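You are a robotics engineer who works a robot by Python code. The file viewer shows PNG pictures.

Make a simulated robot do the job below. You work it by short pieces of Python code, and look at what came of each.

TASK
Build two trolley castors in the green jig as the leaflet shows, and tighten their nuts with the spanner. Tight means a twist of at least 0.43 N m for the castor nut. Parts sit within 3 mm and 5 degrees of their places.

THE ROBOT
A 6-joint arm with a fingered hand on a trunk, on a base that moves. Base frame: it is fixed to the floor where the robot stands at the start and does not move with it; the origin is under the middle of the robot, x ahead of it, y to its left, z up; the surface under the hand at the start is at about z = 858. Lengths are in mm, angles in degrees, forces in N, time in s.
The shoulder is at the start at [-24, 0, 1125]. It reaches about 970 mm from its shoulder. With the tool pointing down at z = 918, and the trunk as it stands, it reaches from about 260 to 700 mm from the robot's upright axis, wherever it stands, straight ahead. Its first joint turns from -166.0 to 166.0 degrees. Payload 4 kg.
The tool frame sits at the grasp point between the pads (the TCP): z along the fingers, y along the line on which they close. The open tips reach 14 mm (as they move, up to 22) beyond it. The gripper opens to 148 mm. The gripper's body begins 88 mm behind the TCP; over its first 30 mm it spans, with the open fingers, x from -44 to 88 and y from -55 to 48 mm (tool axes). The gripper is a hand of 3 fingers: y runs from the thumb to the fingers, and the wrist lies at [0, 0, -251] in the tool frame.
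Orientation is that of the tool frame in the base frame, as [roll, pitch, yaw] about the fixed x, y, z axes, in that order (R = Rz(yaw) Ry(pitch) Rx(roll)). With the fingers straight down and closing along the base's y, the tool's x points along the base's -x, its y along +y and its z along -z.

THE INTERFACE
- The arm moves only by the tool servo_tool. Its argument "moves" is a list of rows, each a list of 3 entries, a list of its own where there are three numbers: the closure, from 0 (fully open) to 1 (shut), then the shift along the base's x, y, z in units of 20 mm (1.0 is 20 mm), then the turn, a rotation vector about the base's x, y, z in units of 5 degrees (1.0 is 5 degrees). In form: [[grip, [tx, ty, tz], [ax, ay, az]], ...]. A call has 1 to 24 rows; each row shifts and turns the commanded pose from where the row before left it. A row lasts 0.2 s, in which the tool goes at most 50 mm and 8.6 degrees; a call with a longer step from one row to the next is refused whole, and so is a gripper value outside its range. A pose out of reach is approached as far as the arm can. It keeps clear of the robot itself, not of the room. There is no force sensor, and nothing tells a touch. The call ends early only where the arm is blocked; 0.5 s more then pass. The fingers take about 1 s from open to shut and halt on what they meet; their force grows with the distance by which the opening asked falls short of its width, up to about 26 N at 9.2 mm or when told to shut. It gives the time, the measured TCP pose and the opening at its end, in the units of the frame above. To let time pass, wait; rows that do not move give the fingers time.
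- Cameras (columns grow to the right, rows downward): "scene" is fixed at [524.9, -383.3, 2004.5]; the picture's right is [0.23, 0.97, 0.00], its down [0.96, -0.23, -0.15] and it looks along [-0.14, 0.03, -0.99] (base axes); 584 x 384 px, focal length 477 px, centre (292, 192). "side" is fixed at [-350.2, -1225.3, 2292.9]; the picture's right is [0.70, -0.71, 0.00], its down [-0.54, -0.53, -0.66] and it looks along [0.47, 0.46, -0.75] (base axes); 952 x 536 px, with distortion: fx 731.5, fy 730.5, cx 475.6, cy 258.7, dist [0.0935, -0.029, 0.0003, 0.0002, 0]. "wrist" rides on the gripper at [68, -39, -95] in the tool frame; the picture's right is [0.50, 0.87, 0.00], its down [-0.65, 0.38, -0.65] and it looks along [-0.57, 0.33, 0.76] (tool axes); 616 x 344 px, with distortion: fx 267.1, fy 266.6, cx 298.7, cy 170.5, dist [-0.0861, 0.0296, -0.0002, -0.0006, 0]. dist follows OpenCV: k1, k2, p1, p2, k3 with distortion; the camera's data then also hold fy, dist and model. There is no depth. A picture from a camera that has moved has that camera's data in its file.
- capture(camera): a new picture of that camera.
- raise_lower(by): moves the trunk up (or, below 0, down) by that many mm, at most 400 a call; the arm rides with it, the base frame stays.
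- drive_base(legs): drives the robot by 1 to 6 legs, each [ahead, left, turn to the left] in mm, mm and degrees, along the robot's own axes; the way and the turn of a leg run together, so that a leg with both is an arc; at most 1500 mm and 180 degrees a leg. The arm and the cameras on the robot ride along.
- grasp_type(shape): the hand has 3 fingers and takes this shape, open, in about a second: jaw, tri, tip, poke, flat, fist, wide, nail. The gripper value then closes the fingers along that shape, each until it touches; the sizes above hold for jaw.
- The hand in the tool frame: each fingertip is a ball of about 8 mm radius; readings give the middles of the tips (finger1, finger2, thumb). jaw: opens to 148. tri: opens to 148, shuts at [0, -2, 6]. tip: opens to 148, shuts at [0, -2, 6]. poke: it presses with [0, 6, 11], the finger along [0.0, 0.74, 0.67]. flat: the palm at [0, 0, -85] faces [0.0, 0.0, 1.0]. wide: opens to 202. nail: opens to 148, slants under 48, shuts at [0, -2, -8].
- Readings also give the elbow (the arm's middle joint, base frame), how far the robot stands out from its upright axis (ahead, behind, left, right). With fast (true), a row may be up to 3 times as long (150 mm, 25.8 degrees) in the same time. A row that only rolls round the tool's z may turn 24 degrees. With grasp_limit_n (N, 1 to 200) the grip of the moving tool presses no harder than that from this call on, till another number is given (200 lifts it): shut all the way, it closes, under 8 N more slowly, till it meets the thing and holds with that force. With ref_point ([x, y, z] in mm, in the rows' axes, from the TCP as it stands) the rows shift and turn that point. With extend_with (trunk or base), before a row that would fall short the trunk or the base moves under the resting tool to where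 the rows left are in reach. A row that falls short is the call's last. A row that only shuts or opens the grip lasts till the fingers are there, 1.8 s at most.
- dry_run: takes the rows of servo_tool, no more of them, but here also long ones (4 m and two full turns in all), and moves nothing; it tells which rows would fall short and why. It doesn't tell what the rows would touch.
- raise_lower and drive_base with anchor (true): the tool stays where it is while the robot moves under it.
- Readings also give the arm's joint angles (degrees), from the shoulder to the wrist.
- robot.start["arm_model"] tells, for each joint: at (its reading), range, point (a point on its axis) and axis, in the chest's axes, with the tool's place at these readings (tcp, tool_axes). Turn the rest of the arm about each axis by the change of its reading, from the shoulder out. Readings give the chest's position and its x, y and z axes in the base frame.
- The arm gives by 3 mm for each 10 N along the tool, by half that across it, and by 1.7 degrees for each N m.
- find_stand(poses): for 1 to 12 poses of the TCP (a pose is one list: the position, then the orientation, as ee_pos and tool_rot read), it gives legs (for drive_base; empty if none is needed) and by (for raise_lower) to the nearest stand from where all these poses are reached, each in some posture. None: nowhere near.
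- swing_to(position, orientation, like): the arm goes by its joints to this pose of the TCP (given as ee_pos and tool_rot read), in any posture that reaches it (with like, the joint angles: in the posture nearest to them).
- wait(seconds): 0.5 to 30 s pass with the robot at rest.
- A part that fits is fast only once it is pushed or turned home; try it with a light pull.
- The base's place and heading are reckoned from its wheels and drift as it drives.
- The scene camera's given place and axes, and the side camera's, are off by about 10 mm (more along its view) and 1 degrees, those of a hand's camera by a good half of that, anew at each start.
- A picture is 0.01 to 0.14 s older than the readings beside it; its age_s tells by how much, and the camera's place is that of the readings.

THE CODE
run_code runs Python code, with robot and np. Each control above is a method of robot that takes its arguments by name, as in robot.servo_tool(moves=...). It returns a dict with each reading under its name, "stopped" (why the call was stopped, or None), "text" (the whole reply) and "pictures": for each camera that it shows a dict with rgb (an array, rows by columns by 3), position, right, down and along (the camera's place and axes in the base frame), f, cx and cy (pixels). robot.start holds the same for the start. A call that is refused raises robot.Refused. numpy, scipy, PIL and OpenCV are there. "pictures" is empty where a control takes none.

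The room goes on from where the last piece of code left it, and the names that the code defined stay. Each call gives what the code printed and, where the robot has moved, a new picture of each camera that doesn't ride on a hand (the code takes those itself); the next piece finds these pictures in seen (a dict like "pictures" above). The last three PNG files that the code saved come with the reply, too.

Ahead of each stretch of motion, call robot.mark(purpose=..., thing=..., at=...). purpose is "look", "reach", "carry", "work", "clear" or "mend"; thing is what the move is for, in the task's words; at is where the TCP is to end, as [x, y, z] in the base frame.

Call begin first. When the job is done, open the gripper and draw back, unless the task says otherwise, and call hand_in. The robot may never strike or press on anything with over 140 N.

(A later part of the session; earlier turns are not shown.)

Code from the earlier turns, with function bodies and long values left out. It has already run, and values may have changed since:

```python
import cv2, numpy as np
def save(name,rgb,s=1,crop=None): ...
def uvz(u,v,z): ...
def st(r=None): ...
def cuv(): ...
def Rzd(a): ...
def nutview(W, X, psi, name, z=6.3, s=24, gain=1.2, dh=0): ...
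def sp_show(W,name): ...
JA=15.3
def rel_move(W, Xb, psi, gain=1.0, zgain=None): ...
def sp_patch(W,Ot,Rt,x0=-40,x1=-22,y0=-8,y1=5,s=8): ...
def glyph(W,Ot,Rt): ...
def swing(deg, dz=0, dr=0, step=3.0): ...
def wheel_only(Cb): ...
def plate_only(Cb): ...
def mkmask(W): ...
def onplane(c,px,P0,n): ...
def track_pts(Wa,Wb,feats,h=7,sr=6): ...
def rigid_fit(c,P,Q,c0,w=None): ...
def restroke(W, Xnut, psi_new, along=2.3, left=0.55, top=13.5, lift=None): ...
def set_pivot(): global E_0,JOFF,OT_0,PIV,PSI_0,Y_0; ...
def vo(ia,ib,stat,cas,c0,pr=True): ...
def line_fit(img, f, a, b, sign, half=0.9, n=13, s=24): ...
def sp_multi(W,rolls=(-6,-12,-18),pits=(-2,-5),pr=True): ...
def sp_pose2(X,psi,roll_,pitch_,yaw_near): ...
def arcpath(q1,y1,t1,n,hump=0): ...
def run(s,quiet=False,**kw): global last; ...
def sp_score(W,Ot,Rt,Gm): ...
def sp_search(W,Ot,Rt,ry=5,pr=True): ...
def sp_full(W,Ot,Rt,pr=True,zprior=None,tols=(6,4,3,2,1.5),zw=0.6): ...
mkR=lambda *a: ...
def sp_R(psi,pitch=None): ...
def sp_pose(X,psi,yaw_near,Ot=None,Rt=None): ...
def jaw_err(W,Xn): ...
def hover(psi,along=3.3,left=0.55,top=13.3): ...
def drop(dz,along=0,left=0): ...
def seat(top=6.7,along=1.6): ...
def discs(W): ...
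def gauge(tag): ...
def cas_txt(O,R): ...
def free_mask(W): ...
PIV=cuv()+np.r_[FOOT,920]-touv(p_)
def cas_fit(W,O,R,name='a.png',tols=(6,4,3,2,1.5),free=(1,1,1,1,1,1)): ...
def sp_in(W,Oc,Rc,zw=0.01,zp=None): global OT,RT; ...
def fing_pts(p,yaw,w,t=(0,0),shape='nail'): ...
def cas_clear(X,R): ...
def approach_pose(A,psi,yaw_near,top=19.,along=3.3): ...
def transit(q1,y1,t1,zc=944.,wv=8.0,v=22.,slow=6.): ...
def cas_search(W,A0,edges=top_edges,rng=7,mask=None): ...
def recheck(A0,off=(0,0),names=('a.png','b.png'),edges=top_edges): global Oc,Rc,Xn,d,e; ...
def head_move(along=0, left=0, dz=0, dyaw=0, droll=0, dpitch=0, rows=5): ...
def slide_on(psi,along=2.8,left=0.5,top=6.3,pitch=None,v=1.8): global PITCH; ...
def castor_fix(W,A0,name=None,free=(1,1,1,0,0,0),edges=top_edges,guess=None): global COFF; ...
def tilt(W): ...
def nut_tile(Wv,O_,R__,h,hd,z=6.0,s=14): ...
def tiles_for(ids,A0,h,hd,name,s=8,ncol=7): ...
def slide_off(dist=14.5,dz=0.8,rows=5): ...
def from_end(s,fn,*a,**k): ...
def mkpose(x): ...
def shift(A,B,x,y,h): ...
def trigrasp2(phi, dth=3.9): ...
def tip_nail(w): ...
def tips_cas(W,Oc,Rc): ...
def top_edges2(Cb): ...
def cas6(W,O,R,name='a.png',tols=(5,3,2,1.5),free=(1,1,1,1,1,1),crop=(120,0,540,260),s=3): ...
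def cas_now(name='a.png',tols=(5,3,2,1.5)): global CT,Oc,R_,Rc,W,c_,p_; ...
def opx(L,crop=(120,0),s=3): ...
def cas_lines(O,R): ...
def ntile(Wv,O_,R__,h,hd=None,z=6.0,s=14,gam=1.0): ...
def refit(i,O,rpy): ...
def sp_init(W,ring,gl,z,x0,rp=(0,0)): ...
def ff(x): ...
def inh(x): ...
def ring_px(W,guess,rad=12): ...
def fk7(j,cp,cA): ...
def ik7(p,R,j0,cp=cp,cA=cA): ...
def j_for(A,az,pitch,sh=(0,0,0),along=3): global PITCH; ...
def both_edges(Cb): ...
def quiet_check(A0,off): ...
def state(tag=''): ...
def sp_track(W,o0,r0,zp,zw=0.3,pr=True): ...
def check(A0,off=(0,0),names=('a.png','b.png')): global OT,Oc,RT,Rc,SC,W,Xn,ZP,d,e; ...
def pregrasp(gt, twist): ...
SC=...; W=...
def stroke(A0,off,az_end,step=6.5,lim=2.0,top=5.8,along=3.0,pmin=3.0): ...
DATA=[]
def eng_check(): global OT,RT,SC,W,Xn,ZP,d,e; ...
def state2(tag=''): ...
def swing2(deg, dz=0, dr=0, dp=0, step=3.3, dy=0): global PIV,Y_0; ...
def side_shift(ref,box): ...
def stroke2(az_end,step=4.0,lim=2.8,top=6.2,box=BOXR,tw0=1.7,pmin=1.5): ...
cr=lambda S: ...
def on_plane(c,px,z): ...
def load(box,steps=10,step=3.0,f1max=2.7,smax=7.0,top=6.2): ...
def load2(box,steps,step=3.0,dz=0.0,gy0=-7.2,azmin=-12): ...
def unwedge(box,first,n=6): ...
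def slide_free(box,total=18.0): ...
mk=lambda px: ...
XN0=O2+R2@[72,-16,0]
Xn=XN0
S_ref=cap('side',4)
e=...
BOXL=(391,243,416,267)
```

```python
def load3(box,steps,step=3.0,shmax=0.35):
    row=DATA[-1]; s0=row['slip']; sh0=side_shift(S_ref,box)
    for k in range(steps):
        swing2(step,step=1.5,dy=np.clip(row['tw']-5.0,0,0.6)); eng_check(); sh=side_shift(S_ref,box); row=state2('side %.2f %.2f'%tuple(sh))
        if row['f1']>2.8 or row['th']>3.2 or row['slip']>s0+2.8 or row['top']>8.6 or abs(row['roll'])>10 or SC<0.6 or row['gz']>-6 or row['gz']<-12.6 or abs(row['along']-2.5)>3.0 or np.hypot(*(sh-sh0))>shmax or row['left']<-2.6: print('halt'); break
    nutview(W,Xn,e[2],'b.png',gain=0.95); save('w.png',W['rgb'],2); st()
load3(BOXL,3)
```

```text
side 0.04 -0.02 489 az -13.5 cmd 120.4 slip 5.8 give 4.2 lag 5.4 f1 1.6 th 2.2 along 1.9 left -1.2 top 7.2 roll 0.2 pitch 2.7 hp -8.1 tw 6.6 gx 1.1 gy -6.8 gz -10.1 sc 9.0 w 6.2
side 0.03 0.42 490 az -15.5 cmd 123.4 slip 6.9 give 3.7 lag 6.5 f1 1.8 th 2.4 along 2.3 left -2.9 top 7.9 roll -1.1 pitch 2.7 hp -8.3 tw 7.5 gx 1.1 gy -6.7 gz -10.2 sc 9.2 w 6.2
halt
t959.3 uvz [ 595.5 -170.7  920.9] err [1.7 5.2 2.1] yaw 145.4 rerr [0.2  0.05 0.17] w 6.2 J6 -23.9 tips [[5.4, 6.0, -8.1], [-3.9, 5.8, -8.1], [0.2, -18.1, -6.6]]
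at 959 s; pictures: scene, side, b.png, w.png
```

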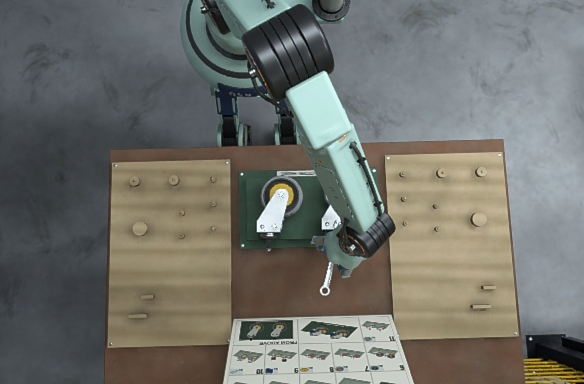

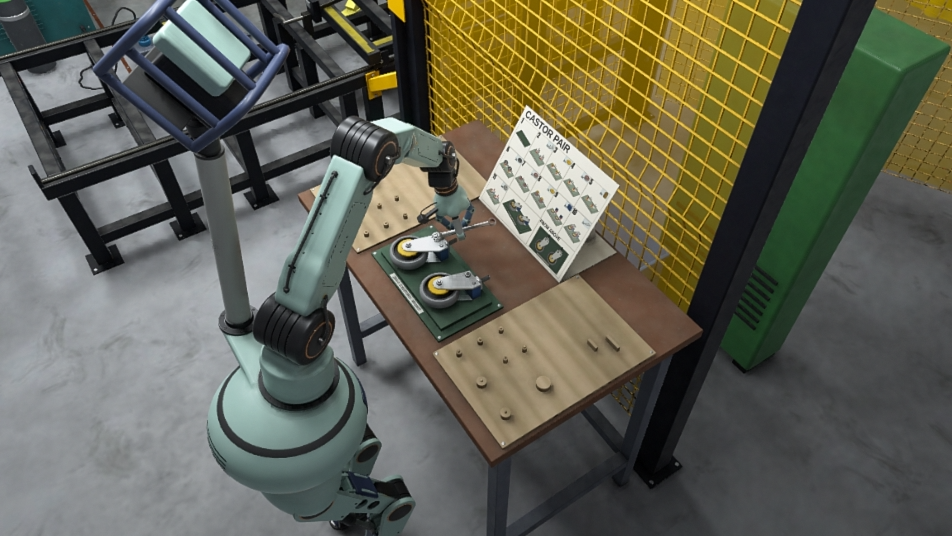

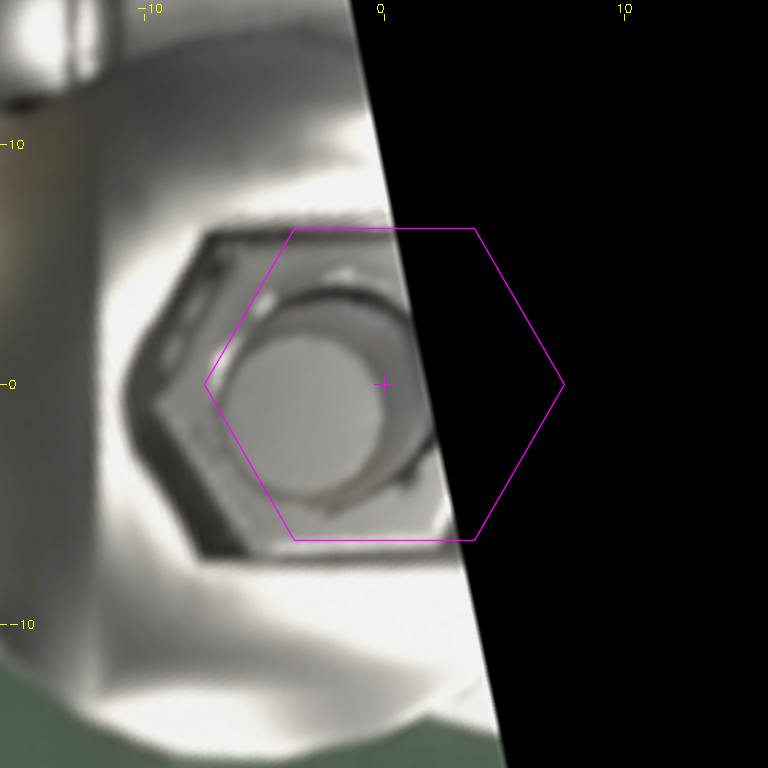

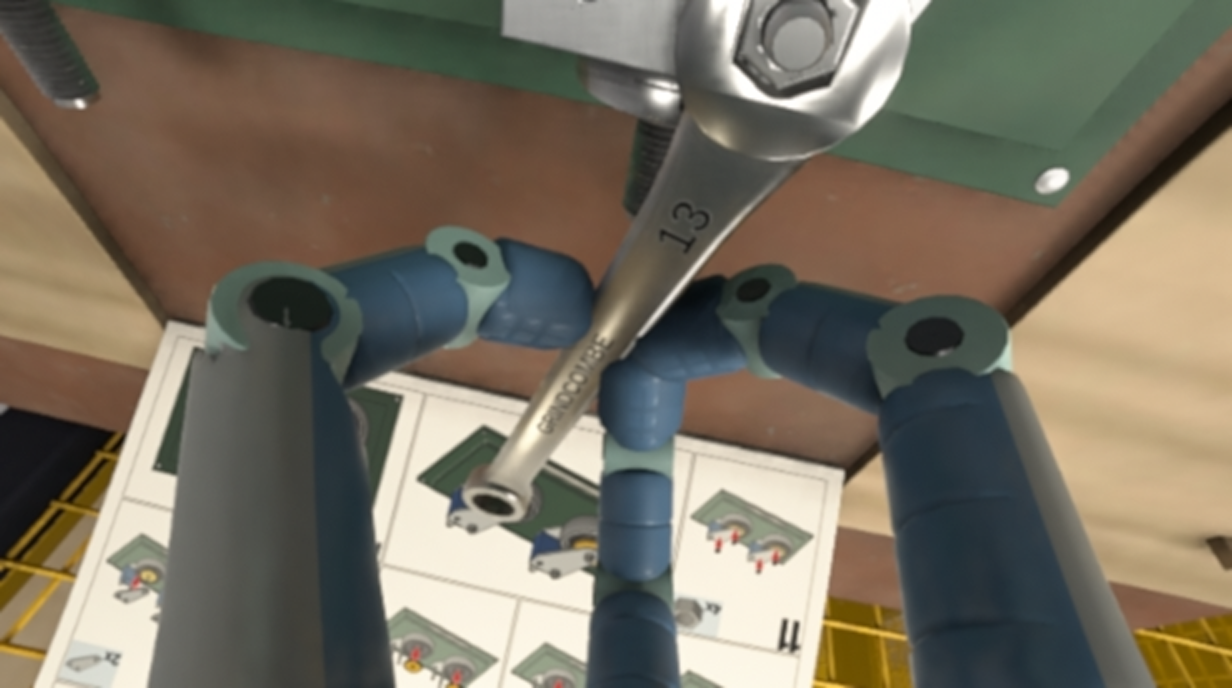

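```python
robot.mark(purpose="work",thing="left castor's block nut",at=list(uvz(*(PIV+Rzd(9)@(cuv()-PIV)))))
row=unwedge(BOXL,first=7.0,n=1)
```

```text
side 0.08 -0.08 491 az -14.4 cmd 116.4 slip 0.9 give -0.0 lag 0.3 f1 0.1 th 1.3 along 2.5 left -0.5 top 6.0 roll 0.4 pitch 1.4 hp -9.7 tw 1.9 gx 0.9 gy -7.1 gz -10.0 sc 8.9 w 6.2
t960.6 uvz [ 595.5 -166.1  918.6] err [ 0.1  1.7 -0.2] yaw 152.4 rerr [ 0.26 -0.05 -0.21] w 6.2 J6 -30.0 tips [[3.8, 5.7, -8.0], [-4.7, 5.0, -7.9], [0.0, -19.3, -7.1]]
at 961 s; pictures: scene, side, b.png, w.png
```

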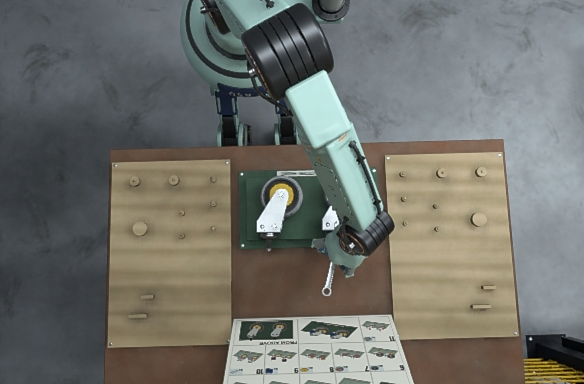

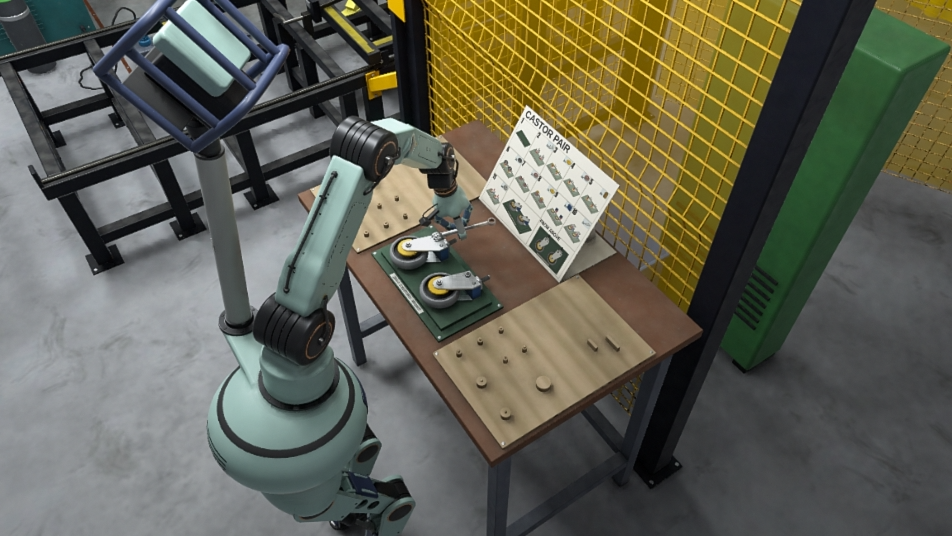

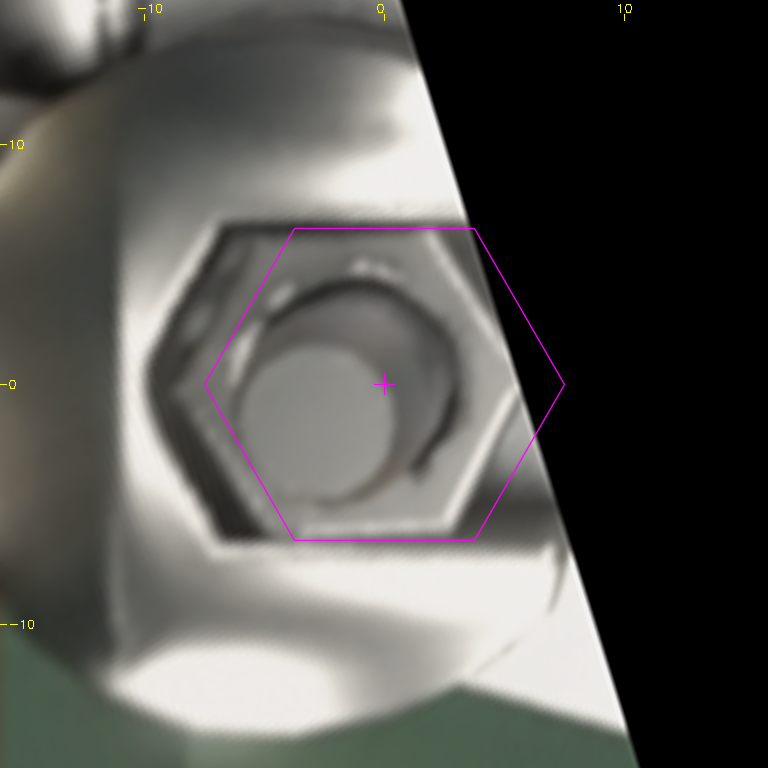

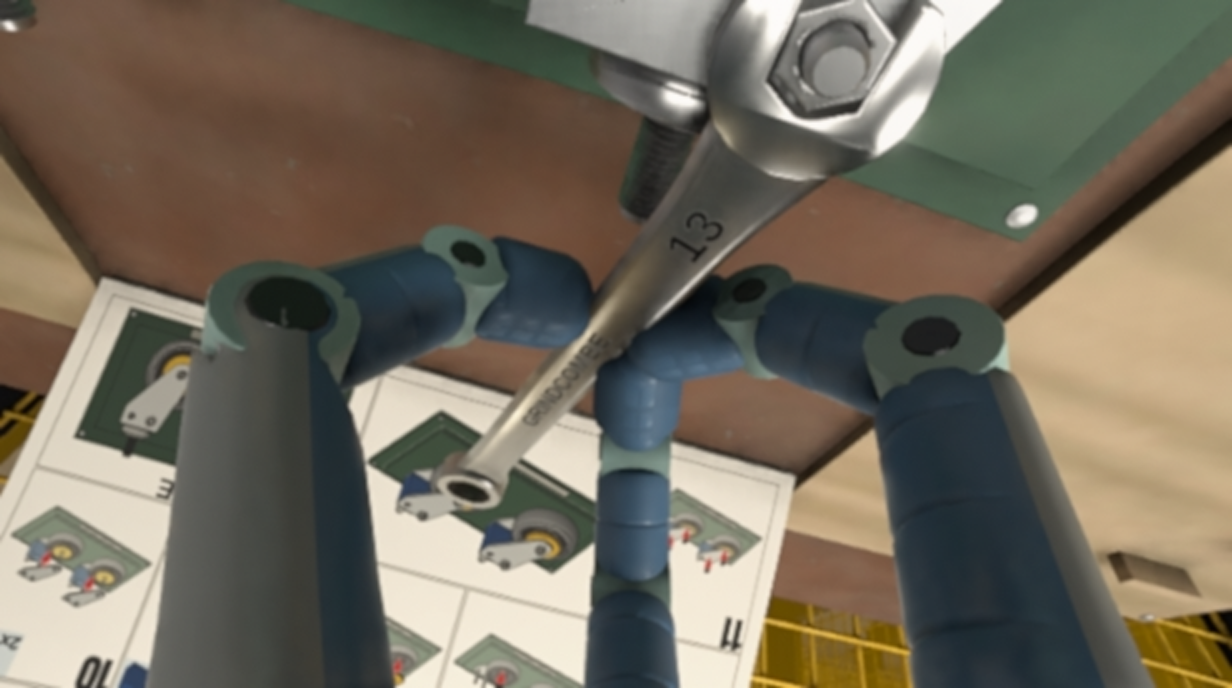

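```python
for k in range(4):
    swing2(-1.5 if k==0 else -1.1,step=1.7); eng_check(); sh=side_shift(S_ref,BOXL); row=state2('side %.2f %.2f'%tuple(sh))
    if row['az']>-13.2: break
nutview(W,Xn,e[2],'b.png',gain=0.95); save('w.png',W['rgb'],2); st()
```

```text
side 0.10 -0.16 492 az -13.8 cmd 114.9 slip 0.0 give -0.3 lag -0.7 f1 0.1 th 1.2 along 3.7 left -0.0 top 6.5 roll 0.7 pitch 1.7 hp -9.3 tw 1.2 gx 0.9 gy -7.1 gz -9.9 sc 8.8 w 6.2
side 0.12 -0.17 493 az -13.3 cmd 113.8 slip -0.5 give -1.2 lag -1.4 f1 -0.2 th 1.1 along 4.8 left -0.3 top 5.3 roll 1.2 pitch 1.1 hp -9.9 tw 0.2 gx 0.3 gy -6.9 gz -9.5 sc 9.0 w 6.1
side 0.10 -0.16 494 az -12.4 cmd 112.7 slip -0.7 give -1.1 lag -1.6 f1 -0.1 th 0.9 along 4.7 left -0.0 top 4.3 roll 1.4 pitch 1.7 hp -9.2 tw 0.3 gx 0.2 gy -7.0 gz -9.3 sc 8.9 w 6.1
t962.2 uvz [ 596.6 -162.4  917.5] err [ 0.7  1.  -1.3] yaw 156.1 rerr [ 0.26 -0.03 -0.21] w 6.1 J6 -33.6 tips [[3.8, 5.7, -8.0], [-4.7, 5.0, -7.9], [0.0, -19.3, -7.1]]
at 962 s; pictures: scene, side, b.png, w.png
```

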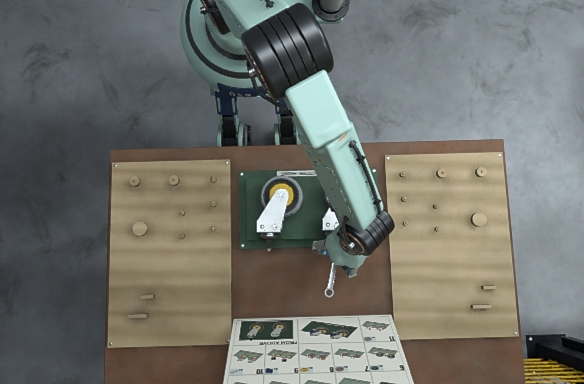

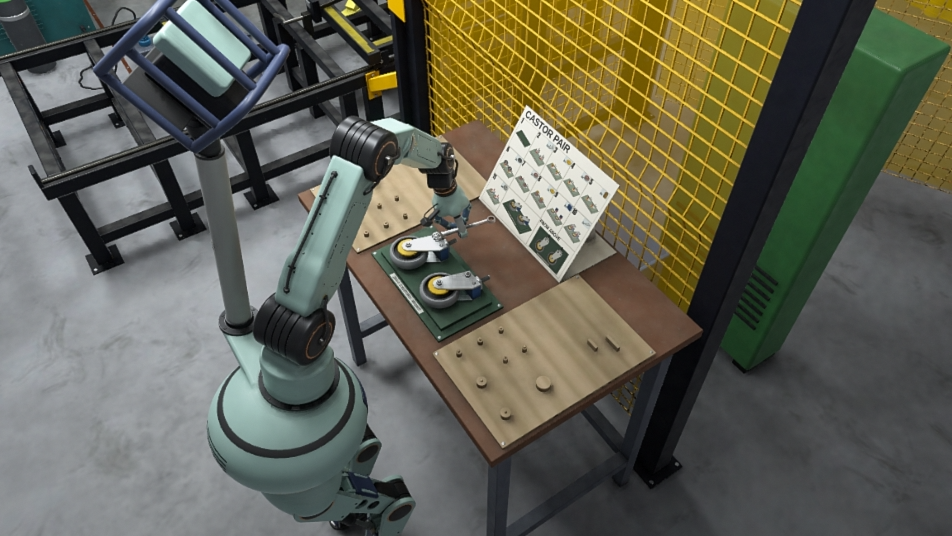

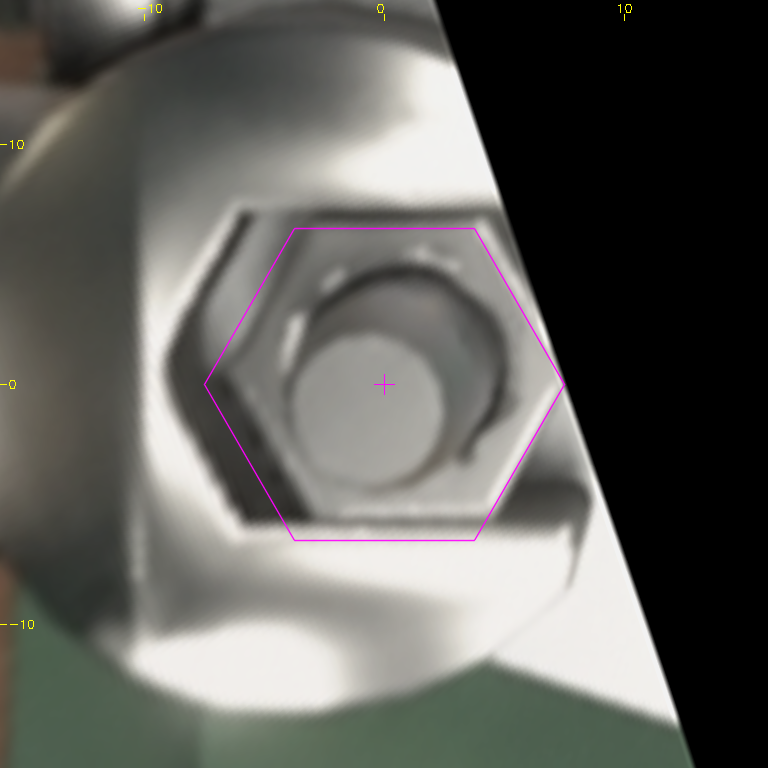

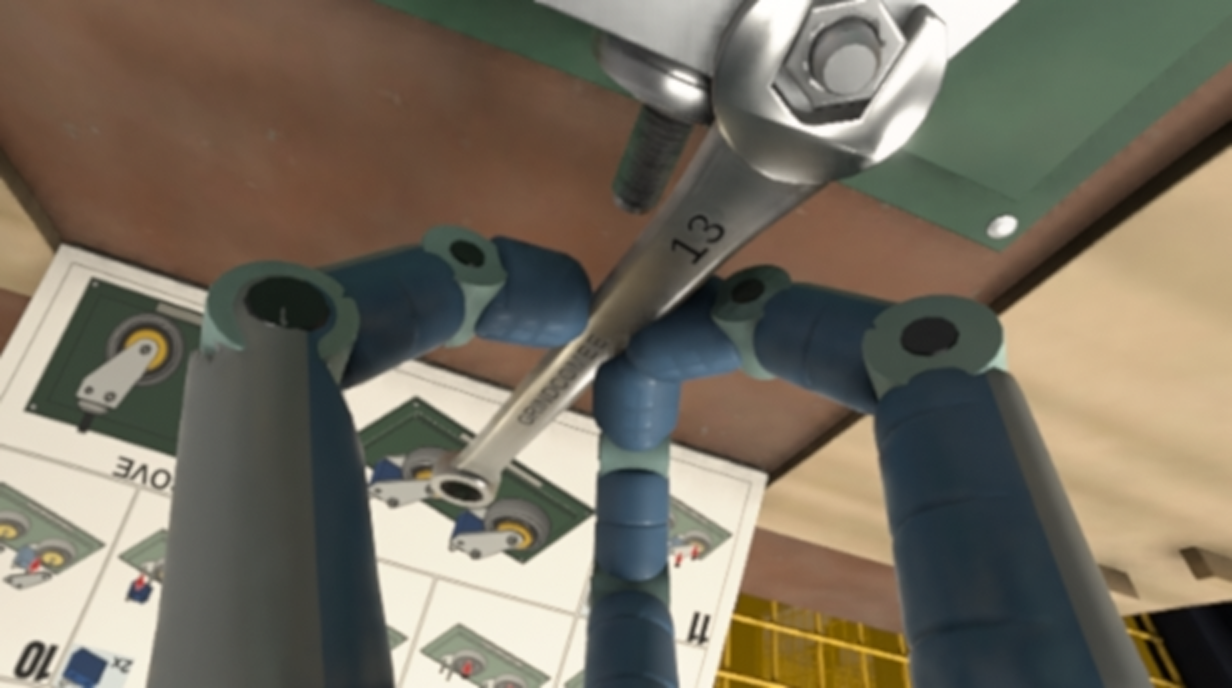

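```python
q0=cuv(); dd=Rzd(e[2]+JA)@np.array([-1,0,0.])
robot.mark(purpose="work",thing="left castor's block nut",at=list(uvz(*(q0+15*dd))))
row=slide_free(BOXL,total=15.0)
```

```text
side 0.10 -0.16 495 az -12.0 cmd 112.7 slip -0.4 give -0.7 lag -1.7 f1 -0.1 th 0.9 along 7.6 left 0.1 top 6.8 roll 1.1 pitch 1.5 hp -9.4 tw 0.7 gx 0.3 gy -7.0 gz -9.4 sc 9.0 w 6.1
side 0.10 -0.15 496 az -10.5 cmd 112.7 slip 1.2 give -0.8 lag -0.7 f1 0.1 th 0.8 along 18.8 left -2.5 top 7.5 roll 0.9 pitch 1.3 hp -9.6 tw 2.2 gx 0.4 gy -7.2 gz -9.6 sc 9.0 w 6.1
t964.2 uvz [ 612.4 -161.5  920. ] err [1.6 1.2 0.7] yaw 156.1 rerr [ 0.28  0.07 -0.21] w 6.1 J6 -35.5 tips [[3.8, 5.7, -8.0], [-4.7, 5.0, -7.9], [0.0, -19.3, -7.1]]
at 964 s; pictures: scene, side, w.png
```

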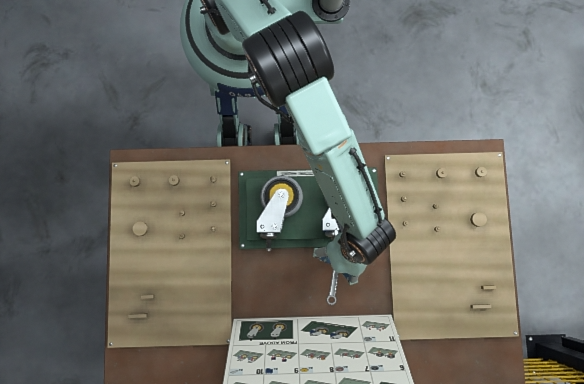

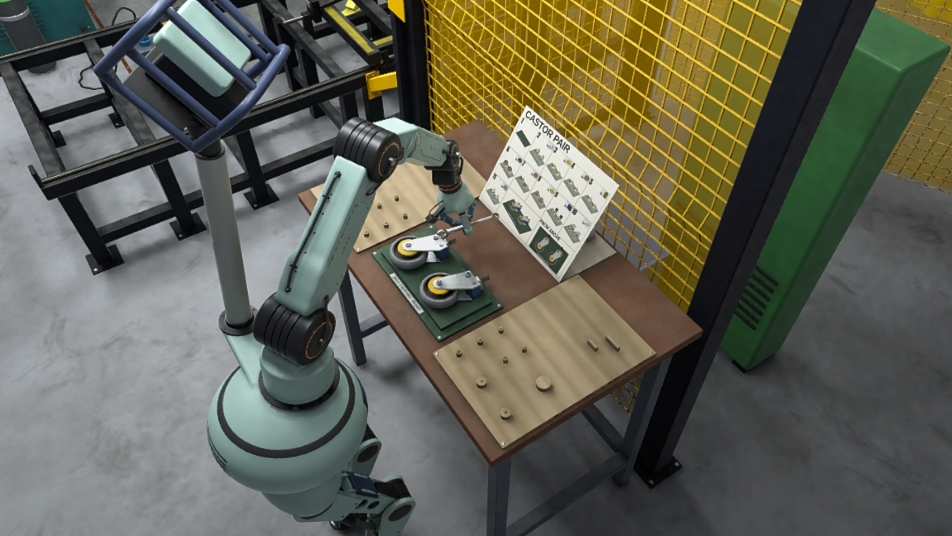

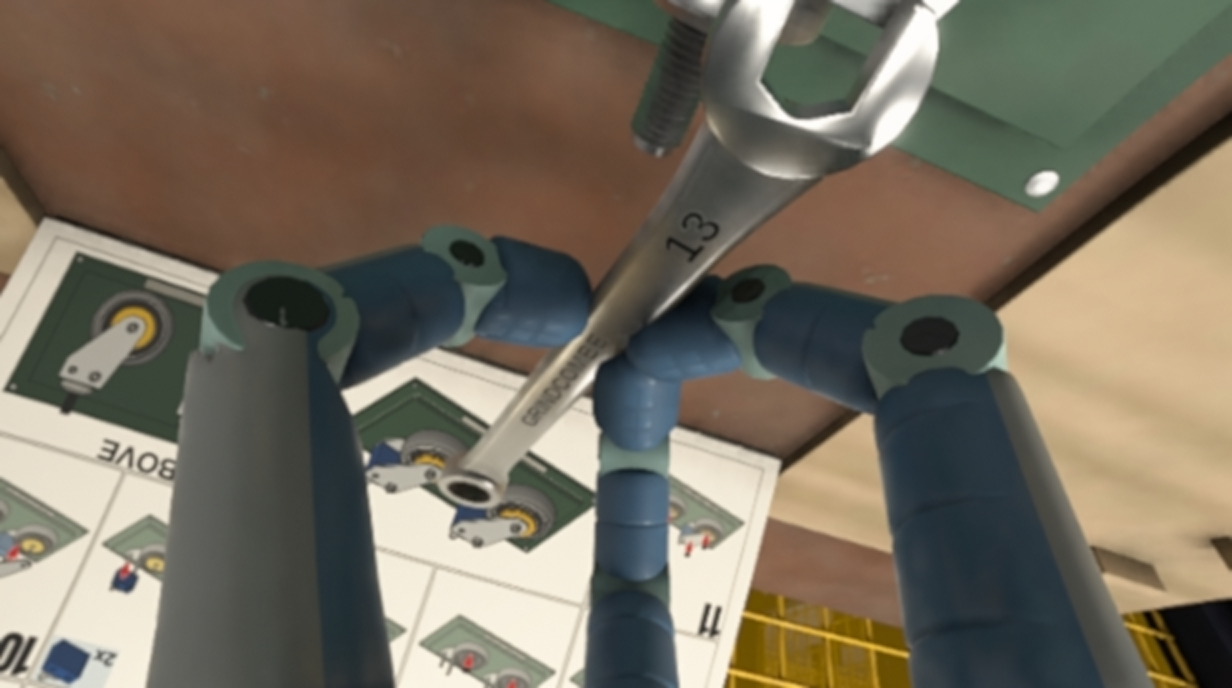

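```python
Xn=XN0.copy(); set_pivot()
robot.mark(purpose="reach",thing="left castor's block nut",at=list(uvz(*(PIV+Rzd(58)@(cuv()-PIV)))))
swing2(-58,dz=0.8,dp=1.0,dr=-1.0,step=7.3)
eng_check(); sh=side_shift(S_ref,BOXL); row=state2('side %.2f %.2f'%tuple(sh)); Xn=XN0.copy()
nutview(W,Xn,e[2],'b.png',gain=0.95); save('w.png',W['rgb'],2); st()
```

```text
side 0.13 -0.19 497 az 48.0 cmd -58.0 slip 0.5 give 1.4 lag 1.4 f1 0.6 th 0.7 along 18.3 left -1.9 top 8.7 roll 1.4 pitch 1.7 hp -9.9 tw 2.2 gx 0.4 gy -7.4 gz -9.7 sc 9.0 w 6.1
t966.3 uvz [575.8 -87.4 922.1] err [0.2 2.5 2. ] yaw 214.1 rerr [-0.07  0.4   0.29] w 6.1 J6 -98.2 tips [[3.8, 5.7, -8.0], [-4.7, 5.0, -7.9], [0.0, -19.3, -7.1]]
at 966 s; pictures: scene, side, b.png, w.png
```

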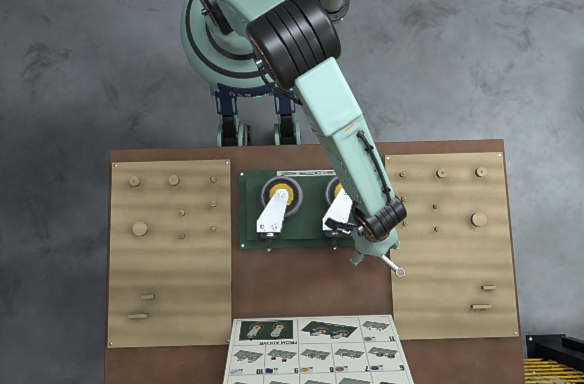

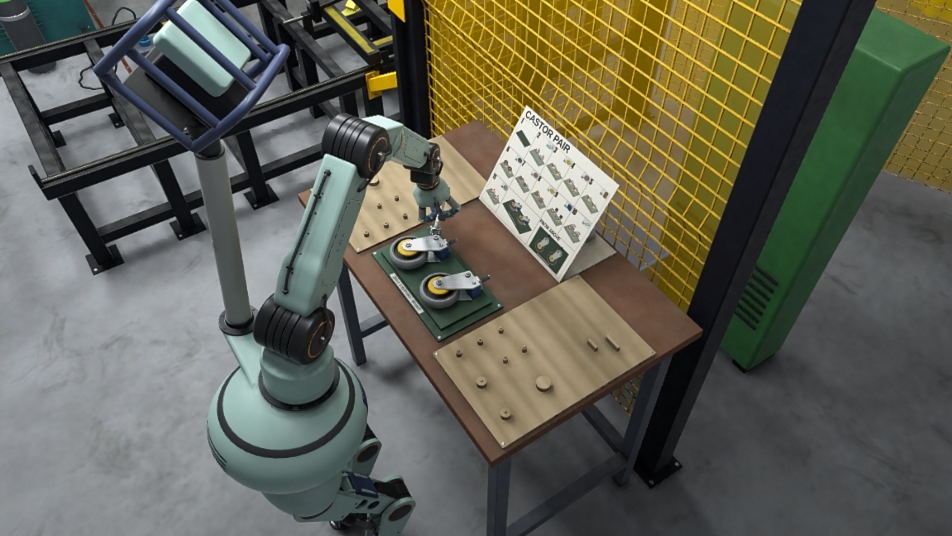

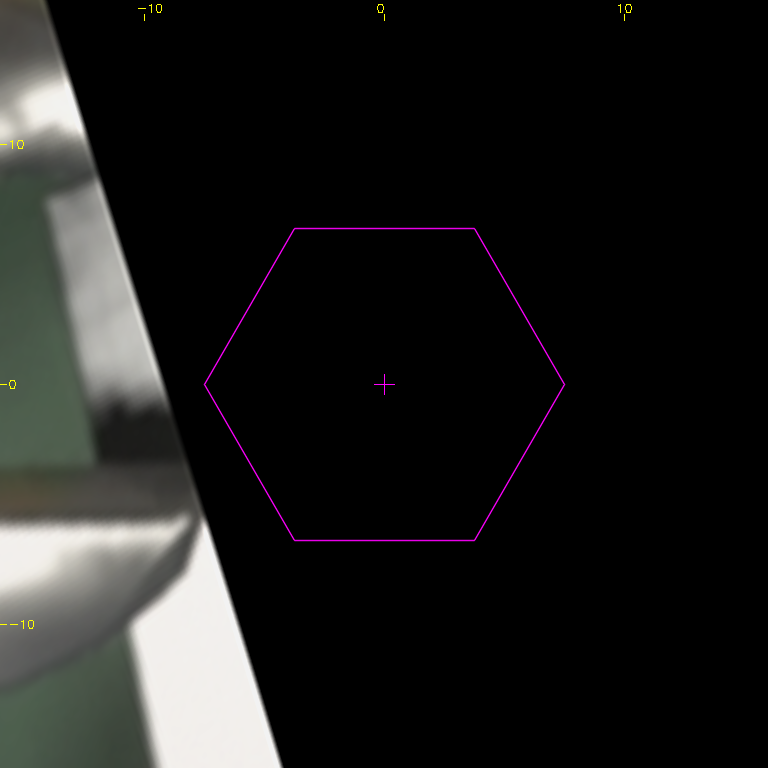

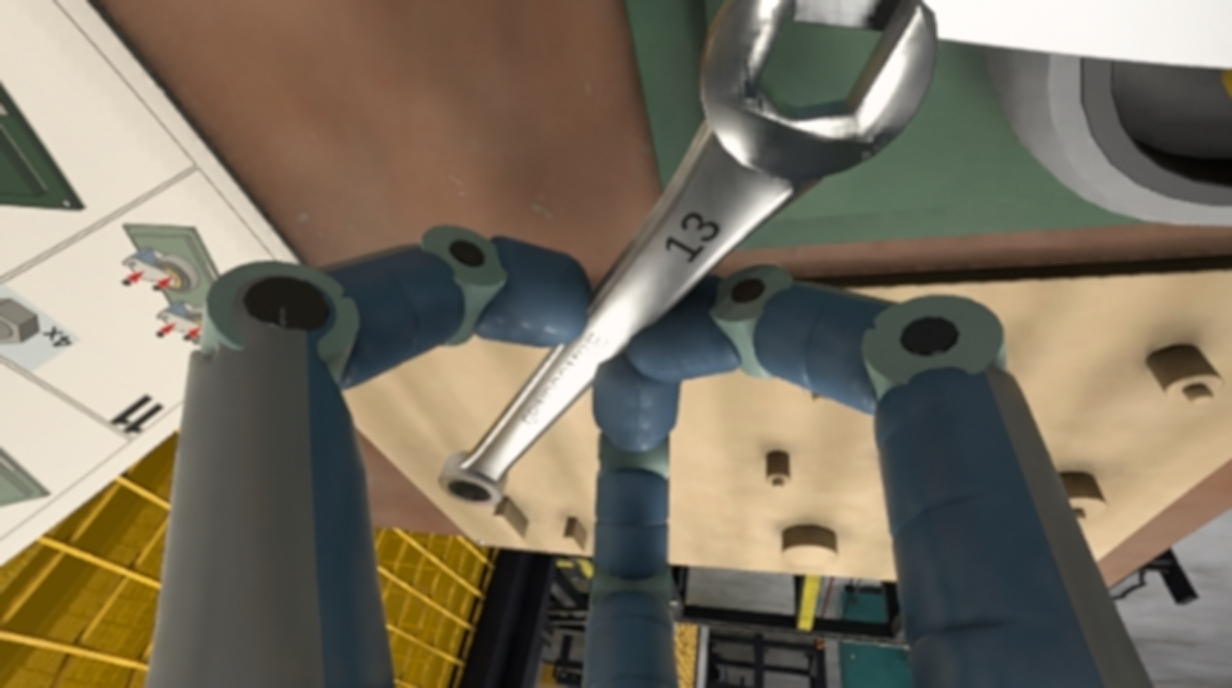

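```python
Xn=XN0.copy()
robot.mark(purpose="reach",thing="left castor's block nut",at=list(uvz(*(cuv()+Rzd(e[2]+JA)@np.array([15.7,-1.2,-2.4])))))
slide_on(227.4,along=2.6,left=-0.6,top=6.4,pitch=2.2)
eng_check(); sh=side_shift(S_ref,BOXL); row=state2('side %.2f %.2f'%tuple(sh))
nutview(W,Xn,e[2],'b.png',gain=0.95); save('w.png',W['rgb'],2); st()
```

```text
first [-2.03 -2.54 -1.98] -0.7 [0.97 0.98]
t968.6 uvz [ 567.1 -101.1  918.2] err [-0.7  2.5  0.1] yaw 213.4 rerr [-0.13  0.26  0.33] w 6.2 J6 -101.7 tips [[3.8, 5.7, -8.0], [-4.7, 5.0, -7.9], [0.0, -19.3, -7.1]]
side 0.07 -0.15 498 az 46.6 cmd -57.3 slip -0.1 give 1.2 lag 1.6 f1 0.2 th 0.8 along 3.2 left 0.1 top 4.7 roll 0.7 pitch 2.0 hp -9.9 tw 1.3 gx 0.0 gy -7.2 gz -9.5 sc 9.3 w 6.2
t968.6 uvz [ 567.1 -101.1  918.2] err [-0.7  2.5  0.1] yaw 213.4 rerr [-0.13  0.26  0.33] w 6.2 J6 -101.7 tips [[3.8, 5.7, -8.0], [-4.7, 5.0, -7.9], [0.0, -19.3, -7.1]]
at 969 s; pictures: scene, side, b.png, w.png
```

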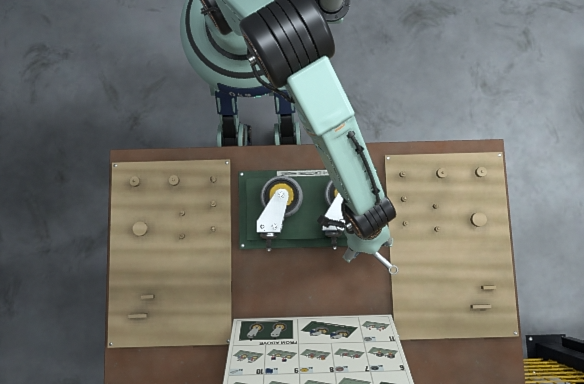

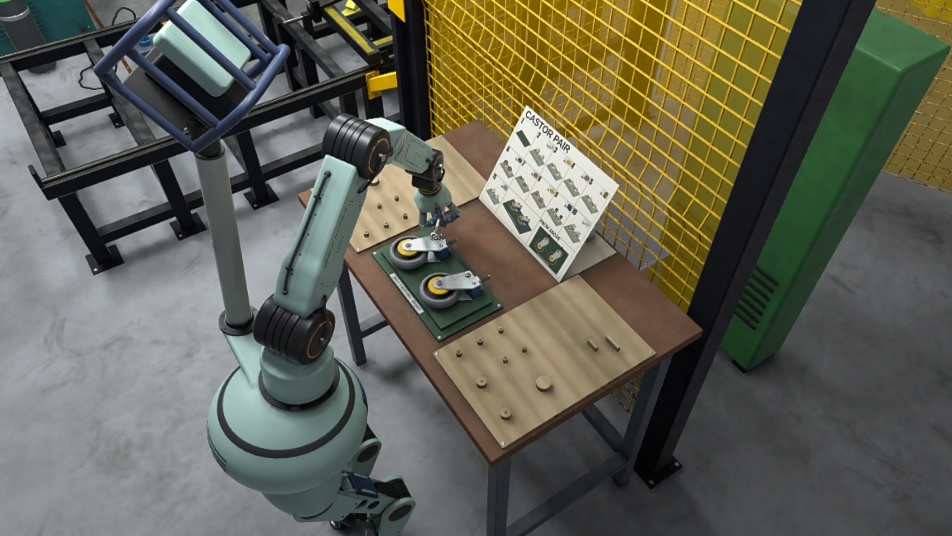

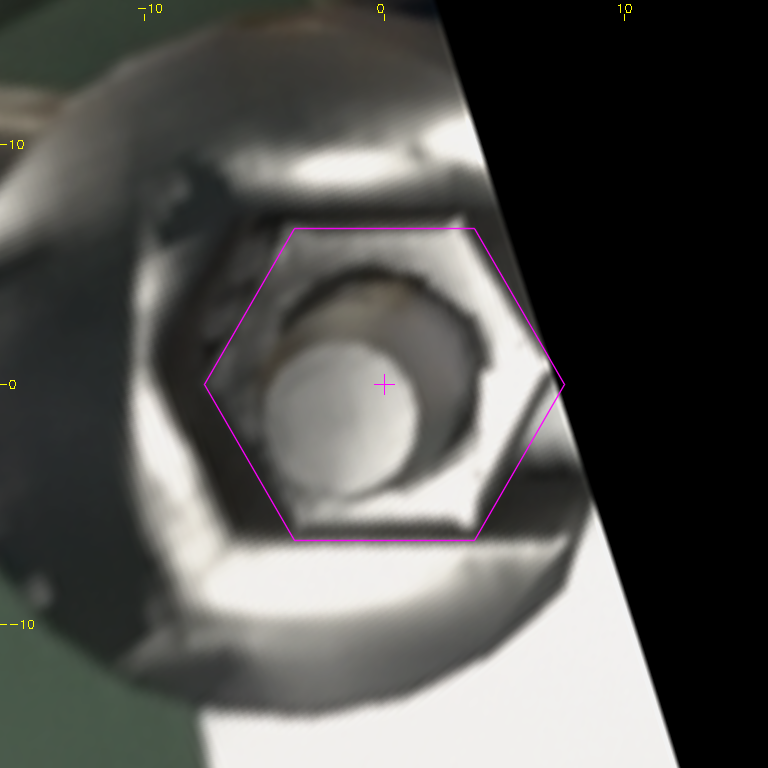

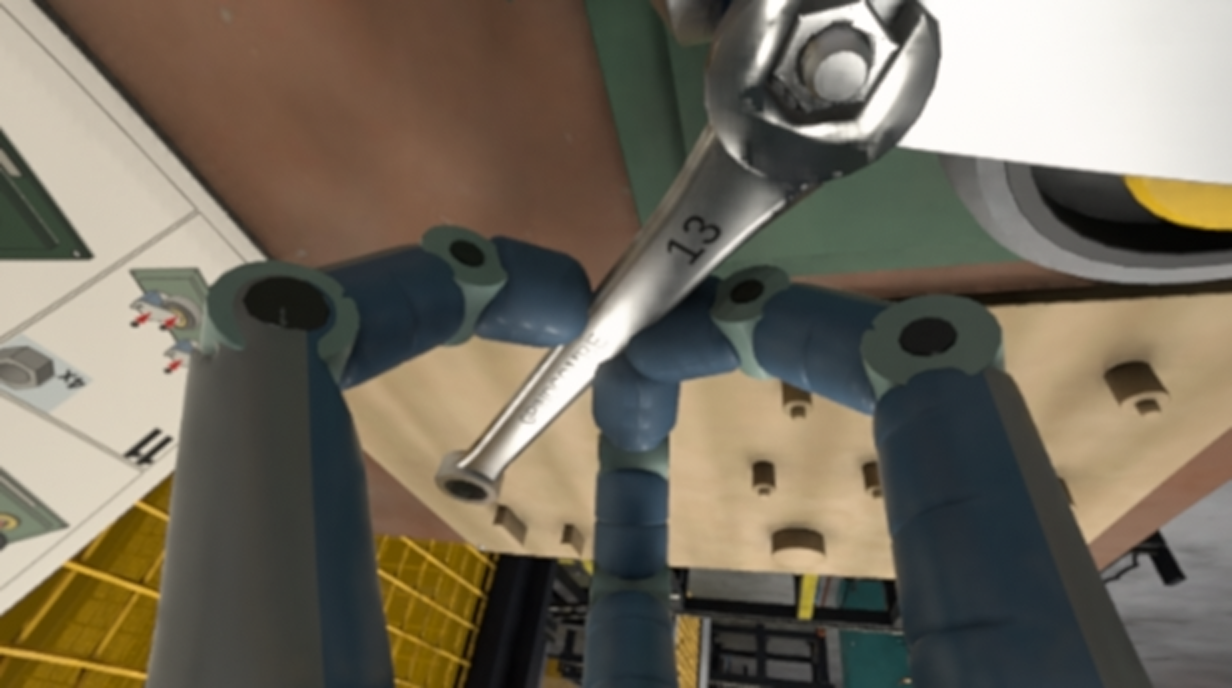

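```python
set_pivot(); state2('start')
robot.mark(purpose="work",thing="left castor's block nut",at=list(uvz(*(PIV+Rzd(-25)@(cuv()-PIV)))))
def load4(box,steps,shmax=0.35,smax=8.5):
    row=DATA[-1]; sh0=np.array([0.09,-0.13])
    for a in steps:
        swing2(a,step=1.6,dy=np.clip(row['tw']-4.5,0,0.6)); eng_check(); sh=side_shift(S_ref,box); row=state2('side %.2f %.2f'%tuple(sh))
        if row['f1']>2.8 or row['th']>3.4 or row['slip']>smax or row['top']>8.8 or abs(row['roll'])>10 or SC<0.6 or row['gz']>-6 or row['gz']<-12.6 or abs(row['along']-2.5)>3.0 or np.hypot(*(sh-sh0))>shmax or row['left']<-2.6: print('halt'); break
    nutview(W,Xn,e[2],'b.png',gain=0.95); save('w.png',W['rgb'],2); st()
load4(BOXL,[6,4,4,4])
```

```text
start 498 az 46.6 cmd 0.0 slip 0.0 give 0.0 lag 0.0 f1 0.2 th 0.8 along 3.2 left 0.1 top 4.7 roll 0.7 pitch 2.0 hp -9.9 tw 1.3 gx 0.0 gy -7.2 gz -9.5 sc 9.3 w 6.2
side 0.10 -0.16 499 az 43.5 cmd 6.0 slip 2.8 give 1.7 lag 2.7 f1 1.1 th 1.9 along 2.7 left -0.8 top 5.0 roll 1.5 pitch 1.6 hp -9.8 tw 4.4 gx 0.1 gy -6.7 gz -9.8 sc 9.3 w 6.2
side 0.13 -0.20 500 az 39.3 cmd 10.0 slip 2.7 give 1.5 lag 2.0 f1 1.2 th 2.3 along 2.6 left -0.3 top 5.1 roll -0.5 pitch 2.4 hp -9.6 tw 4.1 gx 0.2 gy -6.2 gz -9.3 sc 9.2 w 6.0
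side 0.13 -0.17 501 az 36.5 cmd 14.0 slip 3.9 give 3.5 lag 3.7 f1 2.0 th 2.7 along 2.5 left 0.0 top 5.8 roll 2.6 pitch 1.4 hp -9.8 tw 5.2 gx 0.5 gy -6.6 gz -10.2 sc 9.3 w 6.1
side 0.13 -0.17 502 az 32.9 cmd 18.0 slip 4.3 give 4.5 lag 4.2 f1 1.9 th 2.9 along 3.3 left 0.4 top 4.8 roll 2.4 pitch 2.4 hp -9.0 tw 4.9 gx 0.4 gy -6.6 gz -10.5 sc 9.3 w 6.1
t972.6 uvz [ 581.  -112.1  918.9] err [-1.8  6.5  0.8] yaw 196.0 rerr [-0.13  0.01  0.49] w 6.1 J6 -78.3 tips [[4.9, 6.2, -8.1], [-4.8, 6.4, -8.2], [-0.2, -18.0, -7.2]]
at 973 s; pictures: scene, side, b.png, w.png
```

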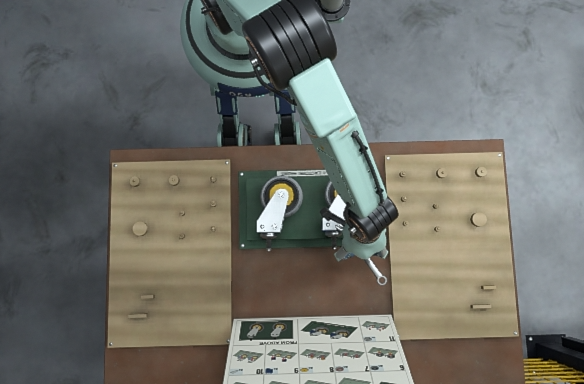

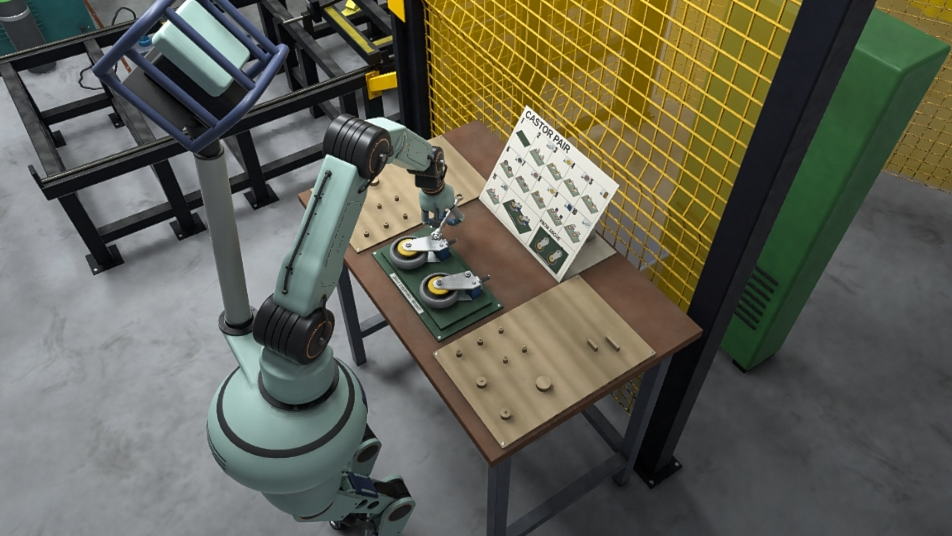

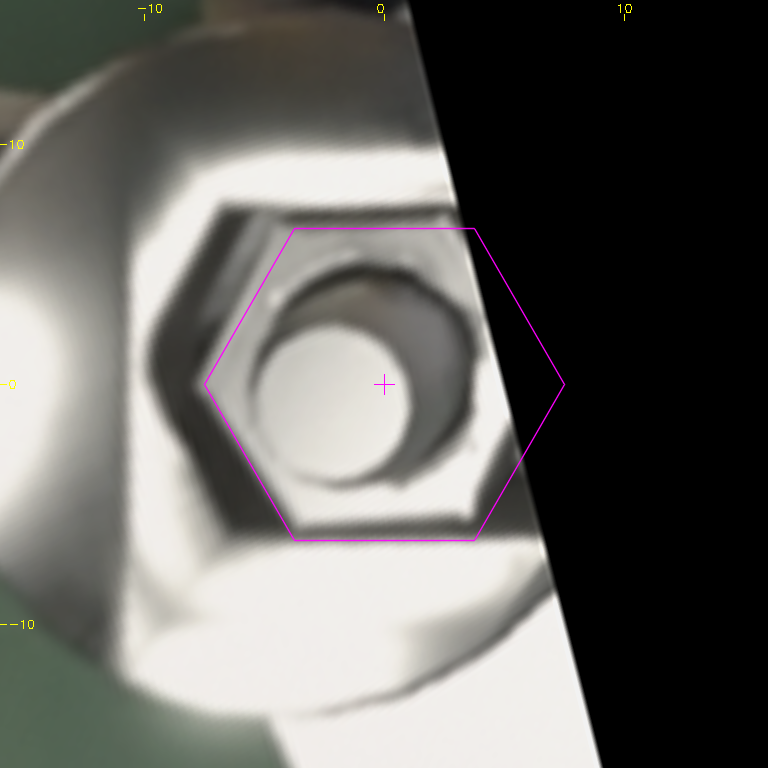

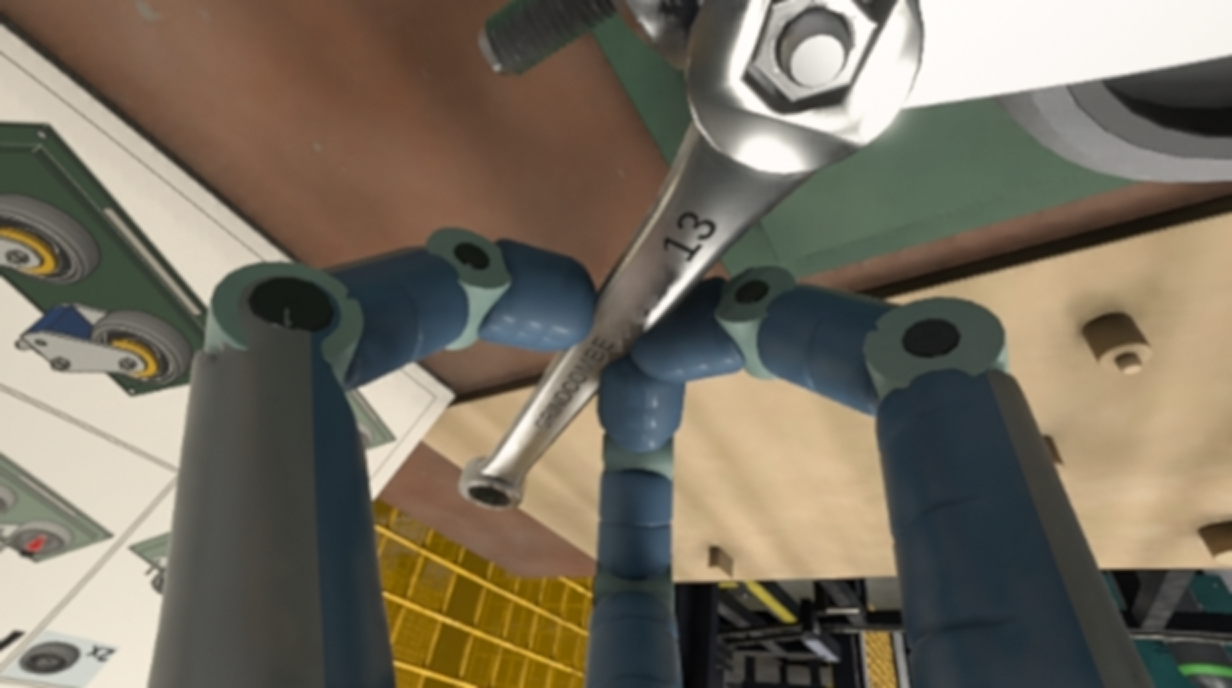

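```python
load4(BOXL,[4,4,3.5])
```

```text
side 0.15 -0.18 503 az 29.5 cmd 22.0 slip 4.9 give 2.9 lag 4.1 f1 2.0 th 3.2 along 2.5 left -1.0 top 5.8 roll -0.2 pitch 1.7 hp -9.9 tw 5.3 gx 0.4 gy -5.8 gz -9.7 sc 8.8 w 6.1
side 0.13 -0.13 504 az 26.4 cmd 26.0 slip 5.8 give 4.6 lag 5.0 f1 2.1 th 3.7 along 2.3 left -0.1 top 6.8 roll -0.0 pitch 1.6 hp -10.4 tw 5.7 gx 0.5 gy -5.7 gz -10.3 sc 9.0 w 6.2
halt
t974.6 uvz [ 585.7 -121.1  919.3] err [-2.   5.6  1.2] yaw 188.9 rerr [0.06 0.1  0.27] w 6.2 J6 -69.6 tips [[3.9, 6.8, -7.6], [-5.2, 7.1, -8.3], [0.2, -16.6, -8.2]]
at 975 s; pictures: scene, side, b.png, w.png
```

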